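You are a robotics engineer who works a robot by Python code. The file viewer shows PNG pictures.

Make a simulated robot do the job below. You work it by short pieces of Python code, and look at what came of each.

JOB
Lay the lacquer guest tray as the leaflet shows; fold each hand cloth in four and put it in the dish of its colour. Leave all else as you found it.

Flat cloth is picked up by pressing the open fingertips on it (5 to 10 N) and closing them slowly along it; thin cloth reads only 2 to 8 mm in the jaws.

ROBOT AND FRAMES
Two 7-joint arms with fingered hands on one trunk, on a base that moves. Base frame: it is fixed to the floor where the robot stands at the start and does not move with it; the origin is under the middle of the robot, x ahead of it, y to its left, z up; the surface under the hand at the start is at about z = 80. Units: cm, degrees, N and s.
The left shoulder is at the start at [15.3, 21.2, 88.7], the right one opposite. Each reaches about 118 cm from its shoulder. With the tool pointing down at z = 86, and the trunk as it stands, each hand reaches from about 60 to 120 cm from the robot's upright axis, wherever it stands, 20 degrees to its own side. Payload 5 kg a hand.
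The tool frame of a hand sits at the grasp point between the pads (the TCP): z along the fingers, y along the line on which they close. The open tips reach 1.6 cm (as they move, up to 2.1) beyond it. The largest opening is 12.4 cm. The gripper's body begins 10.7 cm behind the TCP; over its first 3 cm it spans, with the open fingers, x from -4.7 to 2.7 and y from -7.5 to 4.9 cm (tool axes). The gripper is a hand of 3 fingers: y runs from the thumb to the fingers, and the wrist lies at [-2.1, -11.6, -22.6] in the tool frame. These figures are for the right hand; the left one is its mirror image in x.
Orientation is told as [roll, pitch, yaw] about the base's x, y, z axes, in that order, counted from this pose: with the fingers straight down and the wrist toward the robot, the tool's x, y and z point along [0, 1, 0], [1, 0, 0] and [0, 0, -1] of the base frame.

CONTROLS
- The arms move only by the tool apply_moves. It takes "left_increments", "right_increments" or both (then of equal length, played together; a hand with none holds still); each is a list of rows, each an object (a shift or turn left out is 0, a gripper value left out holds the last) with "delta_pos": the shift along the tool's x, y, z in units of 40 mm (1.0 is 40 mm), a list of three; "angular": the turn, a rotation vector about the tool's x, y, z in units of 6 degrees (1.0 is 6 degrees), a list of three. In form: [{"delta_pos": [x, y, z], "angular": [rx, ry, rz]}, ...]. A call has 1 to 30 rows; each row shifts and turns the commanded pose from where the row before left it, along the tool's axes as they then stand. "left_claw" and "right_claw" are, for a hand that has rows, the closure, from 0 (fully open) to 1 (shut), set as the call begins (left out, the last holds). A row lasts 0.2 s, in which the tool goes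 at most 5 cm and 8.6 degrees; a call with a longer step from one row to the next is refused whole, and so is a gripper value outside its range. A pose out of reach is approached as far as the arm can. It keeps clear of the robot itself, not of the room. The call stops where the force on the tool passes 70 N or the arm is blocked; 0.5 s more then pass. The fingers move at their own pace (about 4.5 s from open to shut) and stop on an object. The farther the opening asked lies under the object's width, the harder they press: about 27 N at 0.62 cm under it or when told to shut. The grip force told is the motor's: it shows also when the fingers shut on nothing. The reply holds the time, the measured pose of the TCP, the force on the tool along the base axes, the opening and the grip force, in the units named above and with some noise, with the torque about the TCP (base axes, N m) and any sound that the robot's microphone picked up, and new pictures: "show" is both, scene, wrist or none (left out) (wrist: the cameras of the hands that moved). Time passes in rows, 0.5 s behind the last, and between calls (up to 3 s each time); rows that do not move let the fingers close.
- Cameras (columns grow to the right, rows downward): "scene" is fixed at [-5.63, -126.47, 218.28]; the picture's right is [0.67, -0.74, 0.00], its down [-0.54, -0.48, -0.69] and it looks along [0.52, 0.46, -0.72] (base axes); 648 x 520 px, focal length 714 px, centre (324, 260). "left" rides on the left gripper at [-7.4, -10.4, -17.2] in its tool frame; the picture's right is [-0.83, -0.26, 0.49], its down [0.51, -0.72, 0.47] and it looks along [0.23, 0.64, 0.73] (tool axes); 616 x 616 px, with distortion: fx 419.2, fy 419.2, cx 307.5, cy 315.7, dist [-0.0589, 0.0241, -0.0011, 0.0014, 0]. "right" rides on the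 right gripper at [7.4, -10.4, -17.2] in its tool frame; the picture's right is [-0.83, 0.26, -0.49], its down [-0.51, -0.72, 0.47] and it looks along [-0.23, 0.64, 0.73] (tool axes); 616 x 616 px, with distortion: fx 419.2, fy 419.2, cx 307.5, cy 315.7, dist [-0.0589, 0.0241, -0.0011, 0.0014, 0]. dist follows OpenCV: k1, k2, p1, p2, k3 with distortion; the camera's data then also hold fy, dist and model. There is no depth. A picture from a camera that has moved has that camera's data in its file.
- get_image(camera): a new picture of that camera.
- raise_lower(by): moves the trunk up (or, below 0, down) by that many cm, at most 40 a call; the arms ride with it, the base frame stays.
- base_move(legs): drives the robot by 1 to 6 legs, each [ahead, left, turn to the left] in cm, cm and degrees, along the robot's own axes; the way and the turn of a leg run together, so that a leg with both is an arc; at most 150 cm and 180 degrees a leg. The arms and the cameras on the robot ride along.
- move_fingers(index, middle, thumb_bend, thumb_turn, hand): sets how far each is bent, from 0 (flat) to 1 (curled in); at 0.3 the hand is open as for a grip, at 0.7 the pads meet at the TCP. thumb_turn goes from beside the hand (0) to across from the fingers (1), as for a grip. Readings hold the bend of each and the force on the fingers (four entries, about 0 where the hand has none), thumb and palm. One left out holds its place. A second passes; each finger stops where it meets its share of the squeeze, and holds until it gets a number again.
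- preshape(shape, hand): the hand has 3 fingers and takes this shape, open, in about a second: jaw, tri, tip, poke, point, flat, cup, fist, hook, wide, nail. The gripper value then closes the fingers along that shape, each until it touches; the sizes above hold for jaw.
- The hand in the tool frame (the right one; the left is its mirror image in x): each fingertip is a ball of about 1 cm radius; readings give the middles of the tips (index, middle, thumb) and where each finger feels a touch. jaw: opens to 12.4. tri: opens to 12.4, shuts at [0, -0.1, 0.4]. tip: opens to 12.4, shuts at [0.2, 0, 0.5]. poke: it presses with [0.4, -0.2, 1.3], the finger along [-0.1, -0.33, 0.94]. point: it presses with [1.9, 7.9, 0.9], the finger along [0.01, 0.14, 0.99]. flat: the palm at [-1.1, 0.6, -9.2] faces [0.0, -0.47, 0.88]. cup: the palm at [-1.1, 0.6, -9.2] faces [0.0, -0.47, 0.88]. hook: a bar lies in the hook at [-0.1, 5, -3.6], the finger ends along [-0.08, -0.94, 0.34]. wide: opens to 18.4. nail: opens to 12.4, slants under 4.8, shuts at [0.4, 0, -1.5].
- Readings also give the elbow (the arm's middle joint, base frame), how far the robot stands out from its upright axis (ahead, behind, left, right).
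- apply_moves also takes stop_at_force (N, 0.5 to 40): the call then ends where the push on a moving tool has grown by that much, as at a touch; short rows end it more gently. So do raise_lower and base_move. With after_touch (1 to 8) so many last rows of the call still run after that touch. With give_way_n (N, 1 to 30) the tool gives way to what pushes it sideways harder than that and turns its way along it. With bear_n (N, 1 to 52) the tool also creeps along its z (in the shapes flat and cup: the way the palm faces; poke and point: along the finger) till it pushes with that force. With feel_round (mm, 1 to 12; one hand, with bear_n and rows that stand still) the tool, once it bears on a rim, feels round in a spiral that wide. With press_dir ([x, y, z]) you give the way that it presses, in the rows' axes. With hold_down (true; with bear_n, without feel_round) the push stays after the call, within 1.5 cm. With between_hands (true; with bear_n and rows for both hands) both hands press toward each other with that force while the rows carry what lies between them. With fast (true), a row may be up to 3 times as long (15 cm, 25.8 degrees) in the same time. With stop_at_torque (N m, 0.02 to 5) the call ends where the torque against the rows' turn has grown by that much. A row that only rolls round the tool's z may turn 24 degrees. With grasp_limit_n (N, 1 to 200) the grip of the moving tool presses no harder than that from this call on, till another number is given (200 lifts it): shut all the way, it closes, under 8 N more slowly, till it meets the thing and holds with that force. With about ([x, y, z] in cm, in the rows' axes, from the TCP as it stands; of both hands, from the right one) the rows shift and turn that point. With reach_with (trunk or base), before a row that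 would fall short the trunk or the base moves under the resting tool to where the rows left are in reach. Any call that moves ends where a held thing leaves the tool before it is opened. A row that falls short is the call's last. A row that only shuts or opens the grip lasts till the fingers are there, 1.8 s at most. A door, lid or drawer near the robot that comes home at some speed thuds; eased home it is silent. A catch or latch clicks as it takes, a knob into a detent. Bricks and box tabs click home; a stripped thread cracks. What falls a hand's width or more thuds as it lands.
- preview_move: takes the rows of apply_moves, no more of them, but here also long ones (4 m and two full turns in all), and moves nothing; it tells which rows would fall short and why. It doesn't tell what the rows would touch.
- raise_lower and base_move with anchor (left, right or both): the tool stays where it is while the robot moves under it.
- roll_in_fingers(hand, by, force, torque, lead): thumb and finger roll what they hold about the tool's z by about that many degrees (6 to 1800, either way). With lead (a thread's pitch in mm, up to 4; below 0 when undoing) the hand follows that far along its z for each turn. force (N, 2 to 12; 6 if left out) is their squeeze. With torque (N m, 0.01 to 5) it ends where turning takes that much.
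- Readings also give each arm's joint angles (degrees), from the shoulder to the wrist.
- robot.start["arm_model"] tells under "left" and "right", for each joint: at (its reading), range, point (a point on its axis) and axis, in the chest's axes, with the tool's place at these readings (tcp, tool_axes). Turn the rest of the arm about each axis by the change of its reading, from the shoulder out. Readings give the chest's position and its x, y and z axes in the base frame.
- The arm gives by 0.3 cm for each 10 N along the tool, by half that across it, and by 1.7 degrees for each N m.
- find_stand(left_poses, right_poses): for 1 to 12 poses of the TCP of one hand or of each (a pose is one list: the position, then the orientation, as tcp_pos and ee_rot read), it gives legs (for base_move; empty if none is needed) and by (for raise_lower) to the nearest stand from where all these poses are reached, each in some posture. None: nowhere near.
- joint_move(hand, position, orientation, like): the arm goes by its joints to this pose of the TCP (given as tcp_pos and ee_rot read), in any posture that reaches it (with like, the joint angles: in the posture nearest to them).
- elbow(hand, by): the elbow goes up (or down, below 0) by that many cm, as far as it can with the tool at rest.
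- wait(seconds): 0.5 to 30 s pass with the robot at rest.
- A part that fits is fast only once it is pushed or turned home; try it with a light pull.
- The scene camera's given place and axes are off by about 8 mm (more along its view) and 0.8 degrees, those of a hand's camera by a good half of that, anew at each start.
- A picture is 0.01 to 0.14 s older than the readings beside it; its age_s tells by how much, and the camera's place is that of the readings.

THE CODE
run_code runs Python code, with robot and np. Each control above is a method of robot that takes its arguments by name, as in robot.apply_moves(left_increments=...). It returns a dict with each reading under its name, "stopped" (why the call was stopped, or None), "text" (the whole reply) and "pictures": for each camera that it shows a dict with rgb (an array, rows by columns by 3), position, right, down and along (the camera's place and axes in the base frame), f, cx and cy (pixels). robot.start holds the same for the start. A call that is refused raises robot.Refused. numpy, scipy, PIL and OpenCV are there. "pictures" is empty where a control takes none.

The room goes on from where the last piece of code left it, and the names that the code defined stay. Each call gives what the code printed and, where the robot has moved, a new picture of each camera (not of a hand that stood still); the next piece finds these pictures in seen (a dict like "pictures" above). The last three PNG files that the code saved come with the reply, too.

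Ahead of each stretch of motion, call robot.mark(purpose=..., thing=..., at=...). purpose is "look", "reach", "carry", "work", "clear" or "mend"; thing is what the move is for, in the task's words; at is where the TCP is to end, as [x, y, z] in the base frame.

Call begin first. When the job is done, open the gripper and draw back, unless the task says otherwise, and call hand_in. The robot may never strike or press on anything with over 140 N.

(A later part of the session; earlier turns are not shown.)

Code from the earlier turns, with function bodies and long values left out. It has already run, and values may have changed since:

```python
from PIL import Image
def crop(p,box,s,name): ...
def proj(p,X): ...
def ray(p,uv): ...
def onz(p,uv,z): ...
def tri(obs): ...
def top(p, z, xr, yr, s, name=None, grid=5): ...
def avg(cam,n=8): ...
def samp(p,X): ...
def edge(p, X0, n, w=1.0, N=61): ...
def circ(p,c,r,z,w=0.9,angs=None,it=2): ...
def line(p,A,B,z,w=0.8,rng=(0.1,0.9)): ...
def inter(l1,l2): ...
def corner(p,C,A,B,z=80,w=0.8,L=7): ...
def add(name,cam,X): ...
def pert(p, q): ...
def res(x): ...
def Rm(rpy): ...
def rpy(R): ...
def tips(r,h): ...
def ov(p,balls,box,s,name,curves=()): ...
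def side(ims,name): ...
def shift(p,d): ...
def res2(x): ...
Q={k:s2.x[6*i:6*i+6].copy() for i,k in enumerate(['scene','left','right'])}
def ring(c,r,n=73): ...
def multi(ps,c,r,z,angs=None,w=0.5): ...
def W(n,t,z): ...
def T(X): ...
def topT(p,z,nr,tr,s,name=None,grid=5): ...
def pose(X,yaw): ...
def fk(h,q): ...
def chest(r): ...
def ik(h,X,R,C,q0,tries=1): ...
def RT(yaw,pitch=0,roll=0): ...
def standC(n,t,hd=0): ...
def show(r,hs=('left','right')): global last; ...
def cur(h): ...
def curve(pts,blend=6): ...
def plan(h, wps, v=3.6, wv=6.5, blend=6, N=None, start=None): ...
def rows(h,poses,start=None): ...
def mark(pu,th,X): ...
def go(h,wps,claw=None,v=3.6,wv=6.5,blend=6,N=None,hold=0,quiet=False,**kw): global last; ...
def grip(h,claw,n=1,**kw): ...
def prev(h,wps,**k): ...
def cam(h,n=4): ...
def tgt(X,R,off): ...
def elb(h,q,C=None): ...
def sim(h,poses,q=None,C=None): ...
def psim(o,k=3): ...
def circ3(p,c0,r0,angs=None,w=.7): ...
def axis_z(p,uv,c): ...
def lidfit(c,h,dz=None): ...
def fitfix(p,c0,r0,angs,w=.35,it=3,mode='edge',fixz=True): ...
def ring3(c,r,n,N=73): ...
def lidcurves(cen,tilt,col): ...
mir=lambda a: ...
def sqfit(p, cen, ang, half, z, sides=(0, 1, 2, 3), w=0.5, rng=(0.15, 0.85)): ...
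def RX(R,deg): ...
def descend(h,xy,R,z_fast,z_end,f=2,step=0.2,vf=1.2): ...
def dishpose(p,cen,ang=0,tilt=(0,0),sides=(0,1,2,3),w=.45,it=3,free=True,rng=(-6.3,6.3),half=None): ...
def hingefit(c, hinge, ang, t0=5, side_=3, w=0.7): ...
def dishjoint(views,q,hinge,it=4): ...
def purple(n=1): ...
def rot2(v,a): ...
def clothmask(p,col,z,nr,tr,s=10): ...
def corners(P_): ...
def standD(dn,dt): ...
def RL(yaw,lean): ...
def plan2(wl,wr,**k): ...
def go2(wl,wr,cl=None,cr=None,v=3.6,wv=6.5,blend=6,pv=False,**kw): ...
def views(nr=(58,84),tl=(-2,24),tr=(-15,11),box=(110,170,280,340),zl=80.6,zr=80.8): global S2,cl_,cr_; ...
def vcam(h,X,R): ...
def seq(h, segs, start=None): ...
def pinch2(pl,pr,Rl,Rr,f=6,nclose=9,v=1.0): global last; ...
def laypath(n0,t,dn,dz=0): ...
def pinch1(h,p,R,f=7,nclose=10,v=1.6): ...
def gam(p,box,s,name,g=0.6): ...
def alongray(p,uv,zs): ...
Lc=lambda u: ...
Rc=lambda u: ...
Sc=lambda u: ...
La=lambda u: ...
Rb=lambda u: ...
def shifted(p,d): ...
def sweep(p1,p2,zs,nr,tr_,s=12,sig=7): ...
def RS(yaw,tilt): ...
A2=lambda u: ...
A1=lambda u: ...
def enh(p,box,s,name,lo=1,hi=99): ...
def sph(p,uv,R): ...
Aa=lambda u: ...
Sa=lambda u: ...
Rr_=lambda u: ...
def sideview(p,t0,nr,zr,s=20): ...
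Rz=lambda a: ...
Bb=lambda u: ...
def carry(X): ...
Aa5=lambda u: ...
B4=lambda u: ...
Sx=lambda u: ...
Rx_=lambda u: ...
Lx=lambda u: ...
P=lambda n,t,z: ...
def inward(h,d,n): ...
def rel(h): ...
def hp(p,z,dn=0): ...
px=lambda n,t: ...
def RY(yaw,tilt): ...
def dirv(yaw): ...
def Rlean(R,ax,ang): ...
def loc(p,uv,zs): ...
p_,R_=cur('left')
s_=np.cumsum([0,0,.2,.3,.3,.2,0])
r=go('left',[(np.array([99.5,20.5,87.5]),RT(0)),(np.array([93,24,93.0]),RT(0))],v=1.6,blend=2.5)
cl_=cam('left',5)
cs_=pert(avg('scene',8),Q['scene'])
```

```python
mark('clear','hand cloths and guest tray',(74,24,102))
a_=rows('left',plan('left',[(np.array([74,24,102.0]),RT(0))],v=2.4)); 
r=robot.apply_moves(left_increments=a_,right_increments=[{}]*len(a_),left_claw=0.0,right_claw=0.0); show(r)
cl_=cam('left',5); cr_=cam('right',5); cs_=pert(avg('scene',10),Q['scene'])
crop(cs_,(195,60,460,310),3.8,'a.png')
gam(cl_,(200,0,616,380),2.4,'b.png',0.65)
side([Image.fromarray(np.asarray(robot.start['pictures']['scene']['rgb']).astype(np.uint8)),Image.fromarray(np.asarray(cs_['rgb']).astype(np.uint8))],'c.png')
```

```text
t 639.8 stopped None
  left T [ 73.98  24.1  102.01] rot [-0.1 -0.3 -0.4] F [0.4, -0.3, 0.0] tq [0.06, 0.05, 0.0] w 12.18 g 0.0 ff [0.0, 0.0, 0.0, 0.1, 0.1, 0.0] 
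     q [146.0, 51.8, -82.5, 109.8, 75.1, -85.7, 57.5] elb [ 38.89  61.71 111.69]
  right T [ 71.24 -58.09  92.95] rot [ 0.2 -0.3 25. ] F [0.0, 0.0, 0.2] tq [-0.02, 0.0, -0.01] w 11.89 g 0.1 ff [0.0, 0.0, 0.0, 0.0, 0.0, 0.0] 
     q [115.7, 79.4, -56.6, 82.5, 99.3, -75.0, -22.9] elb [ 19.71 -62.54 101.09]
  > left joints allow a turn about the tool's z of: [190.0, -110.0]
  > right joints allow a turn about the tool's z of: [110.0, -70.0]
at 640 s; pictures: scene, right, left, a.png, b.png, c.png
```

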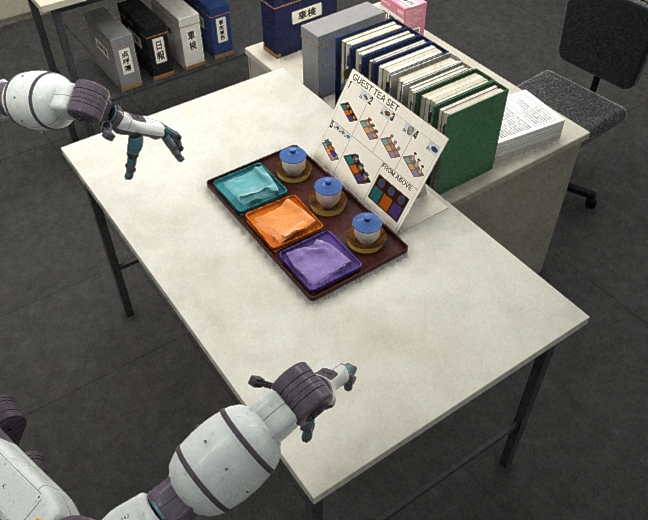

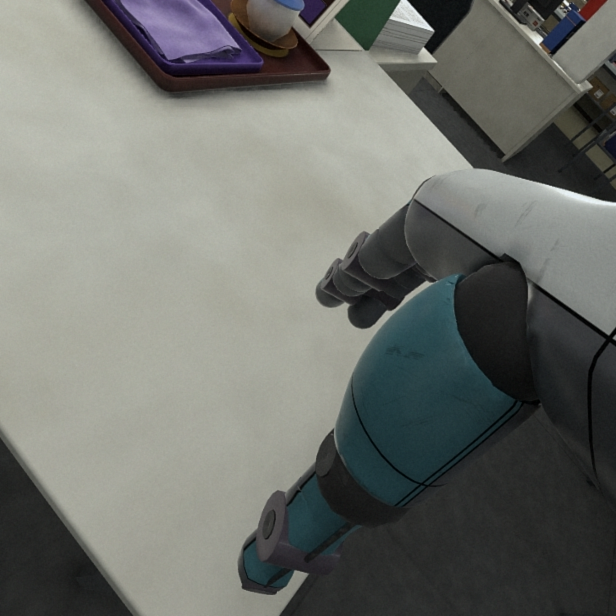

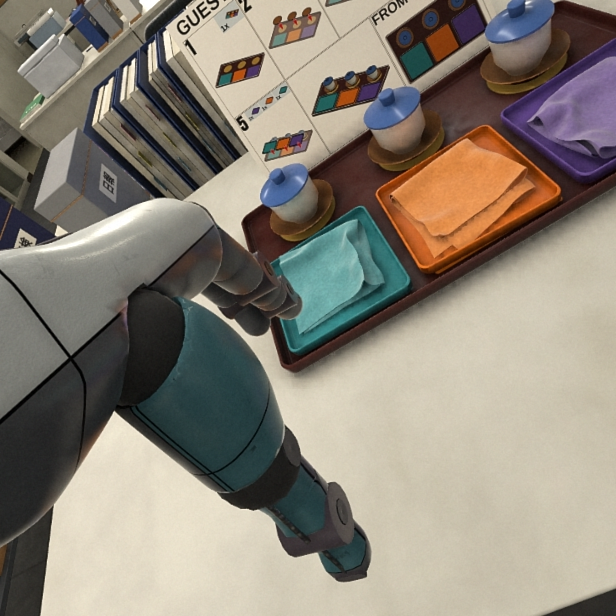

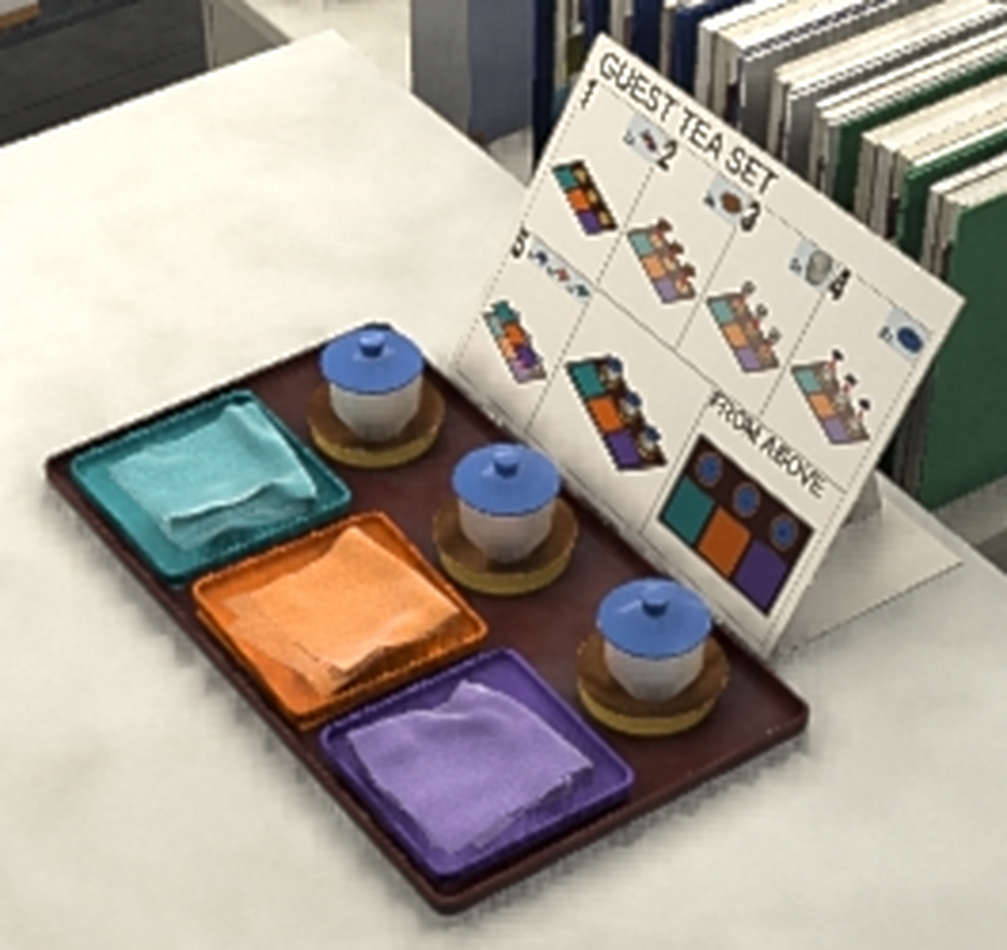

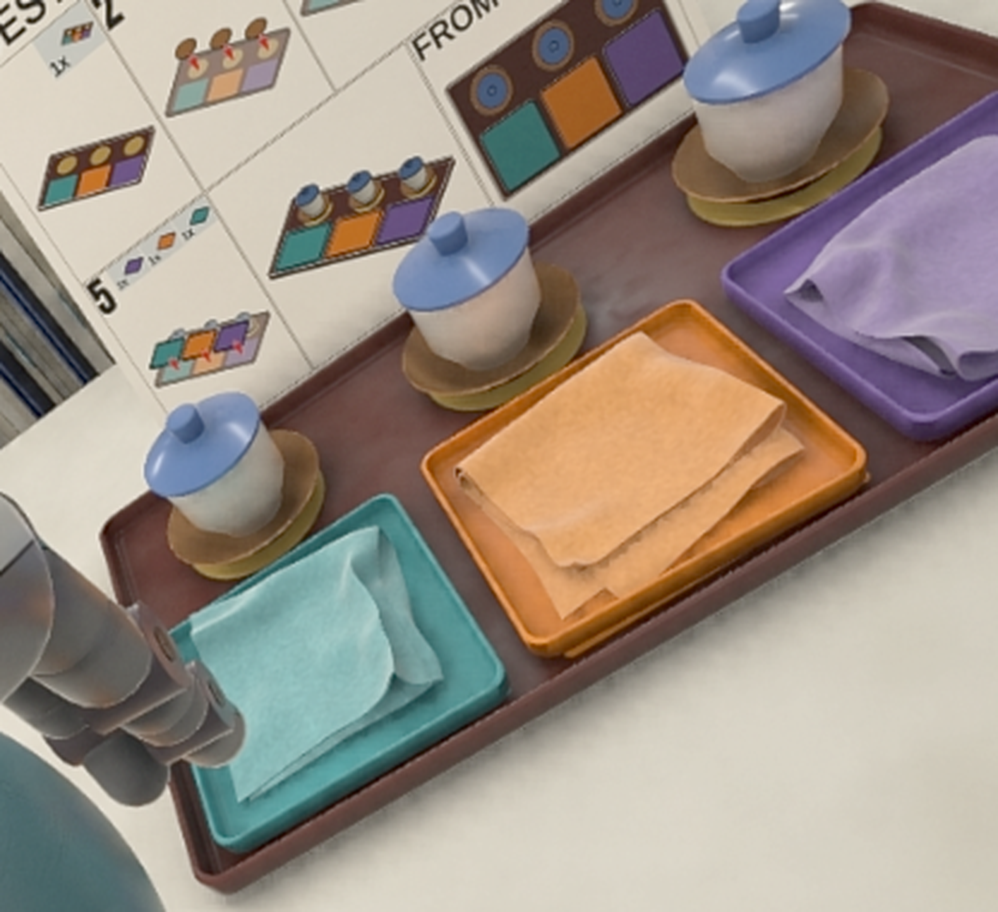

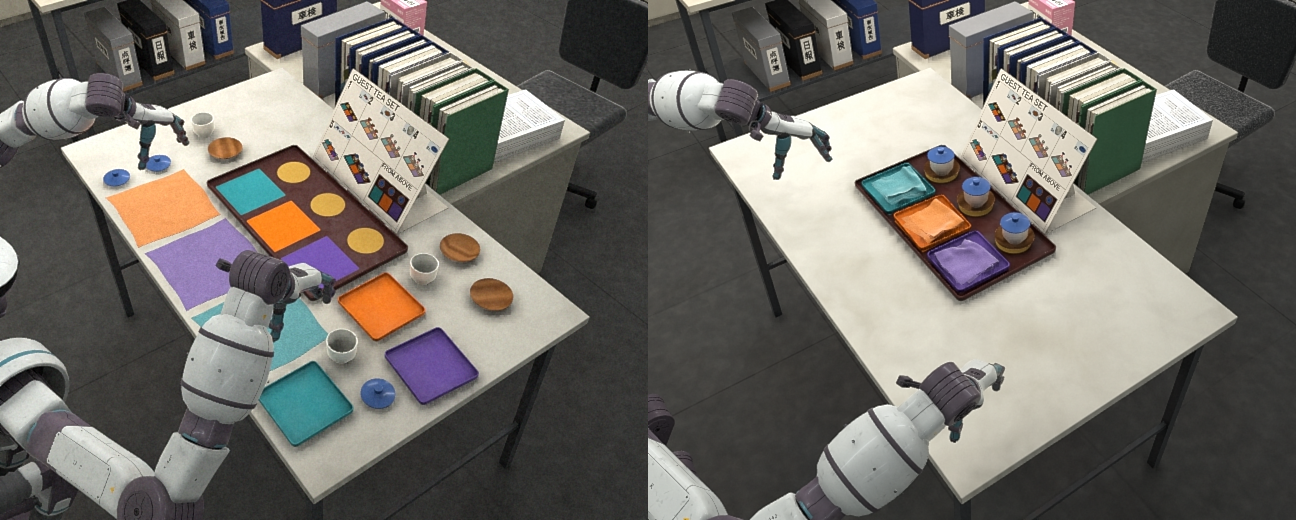

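Request:
hand_in()

```text
Handed in.
```

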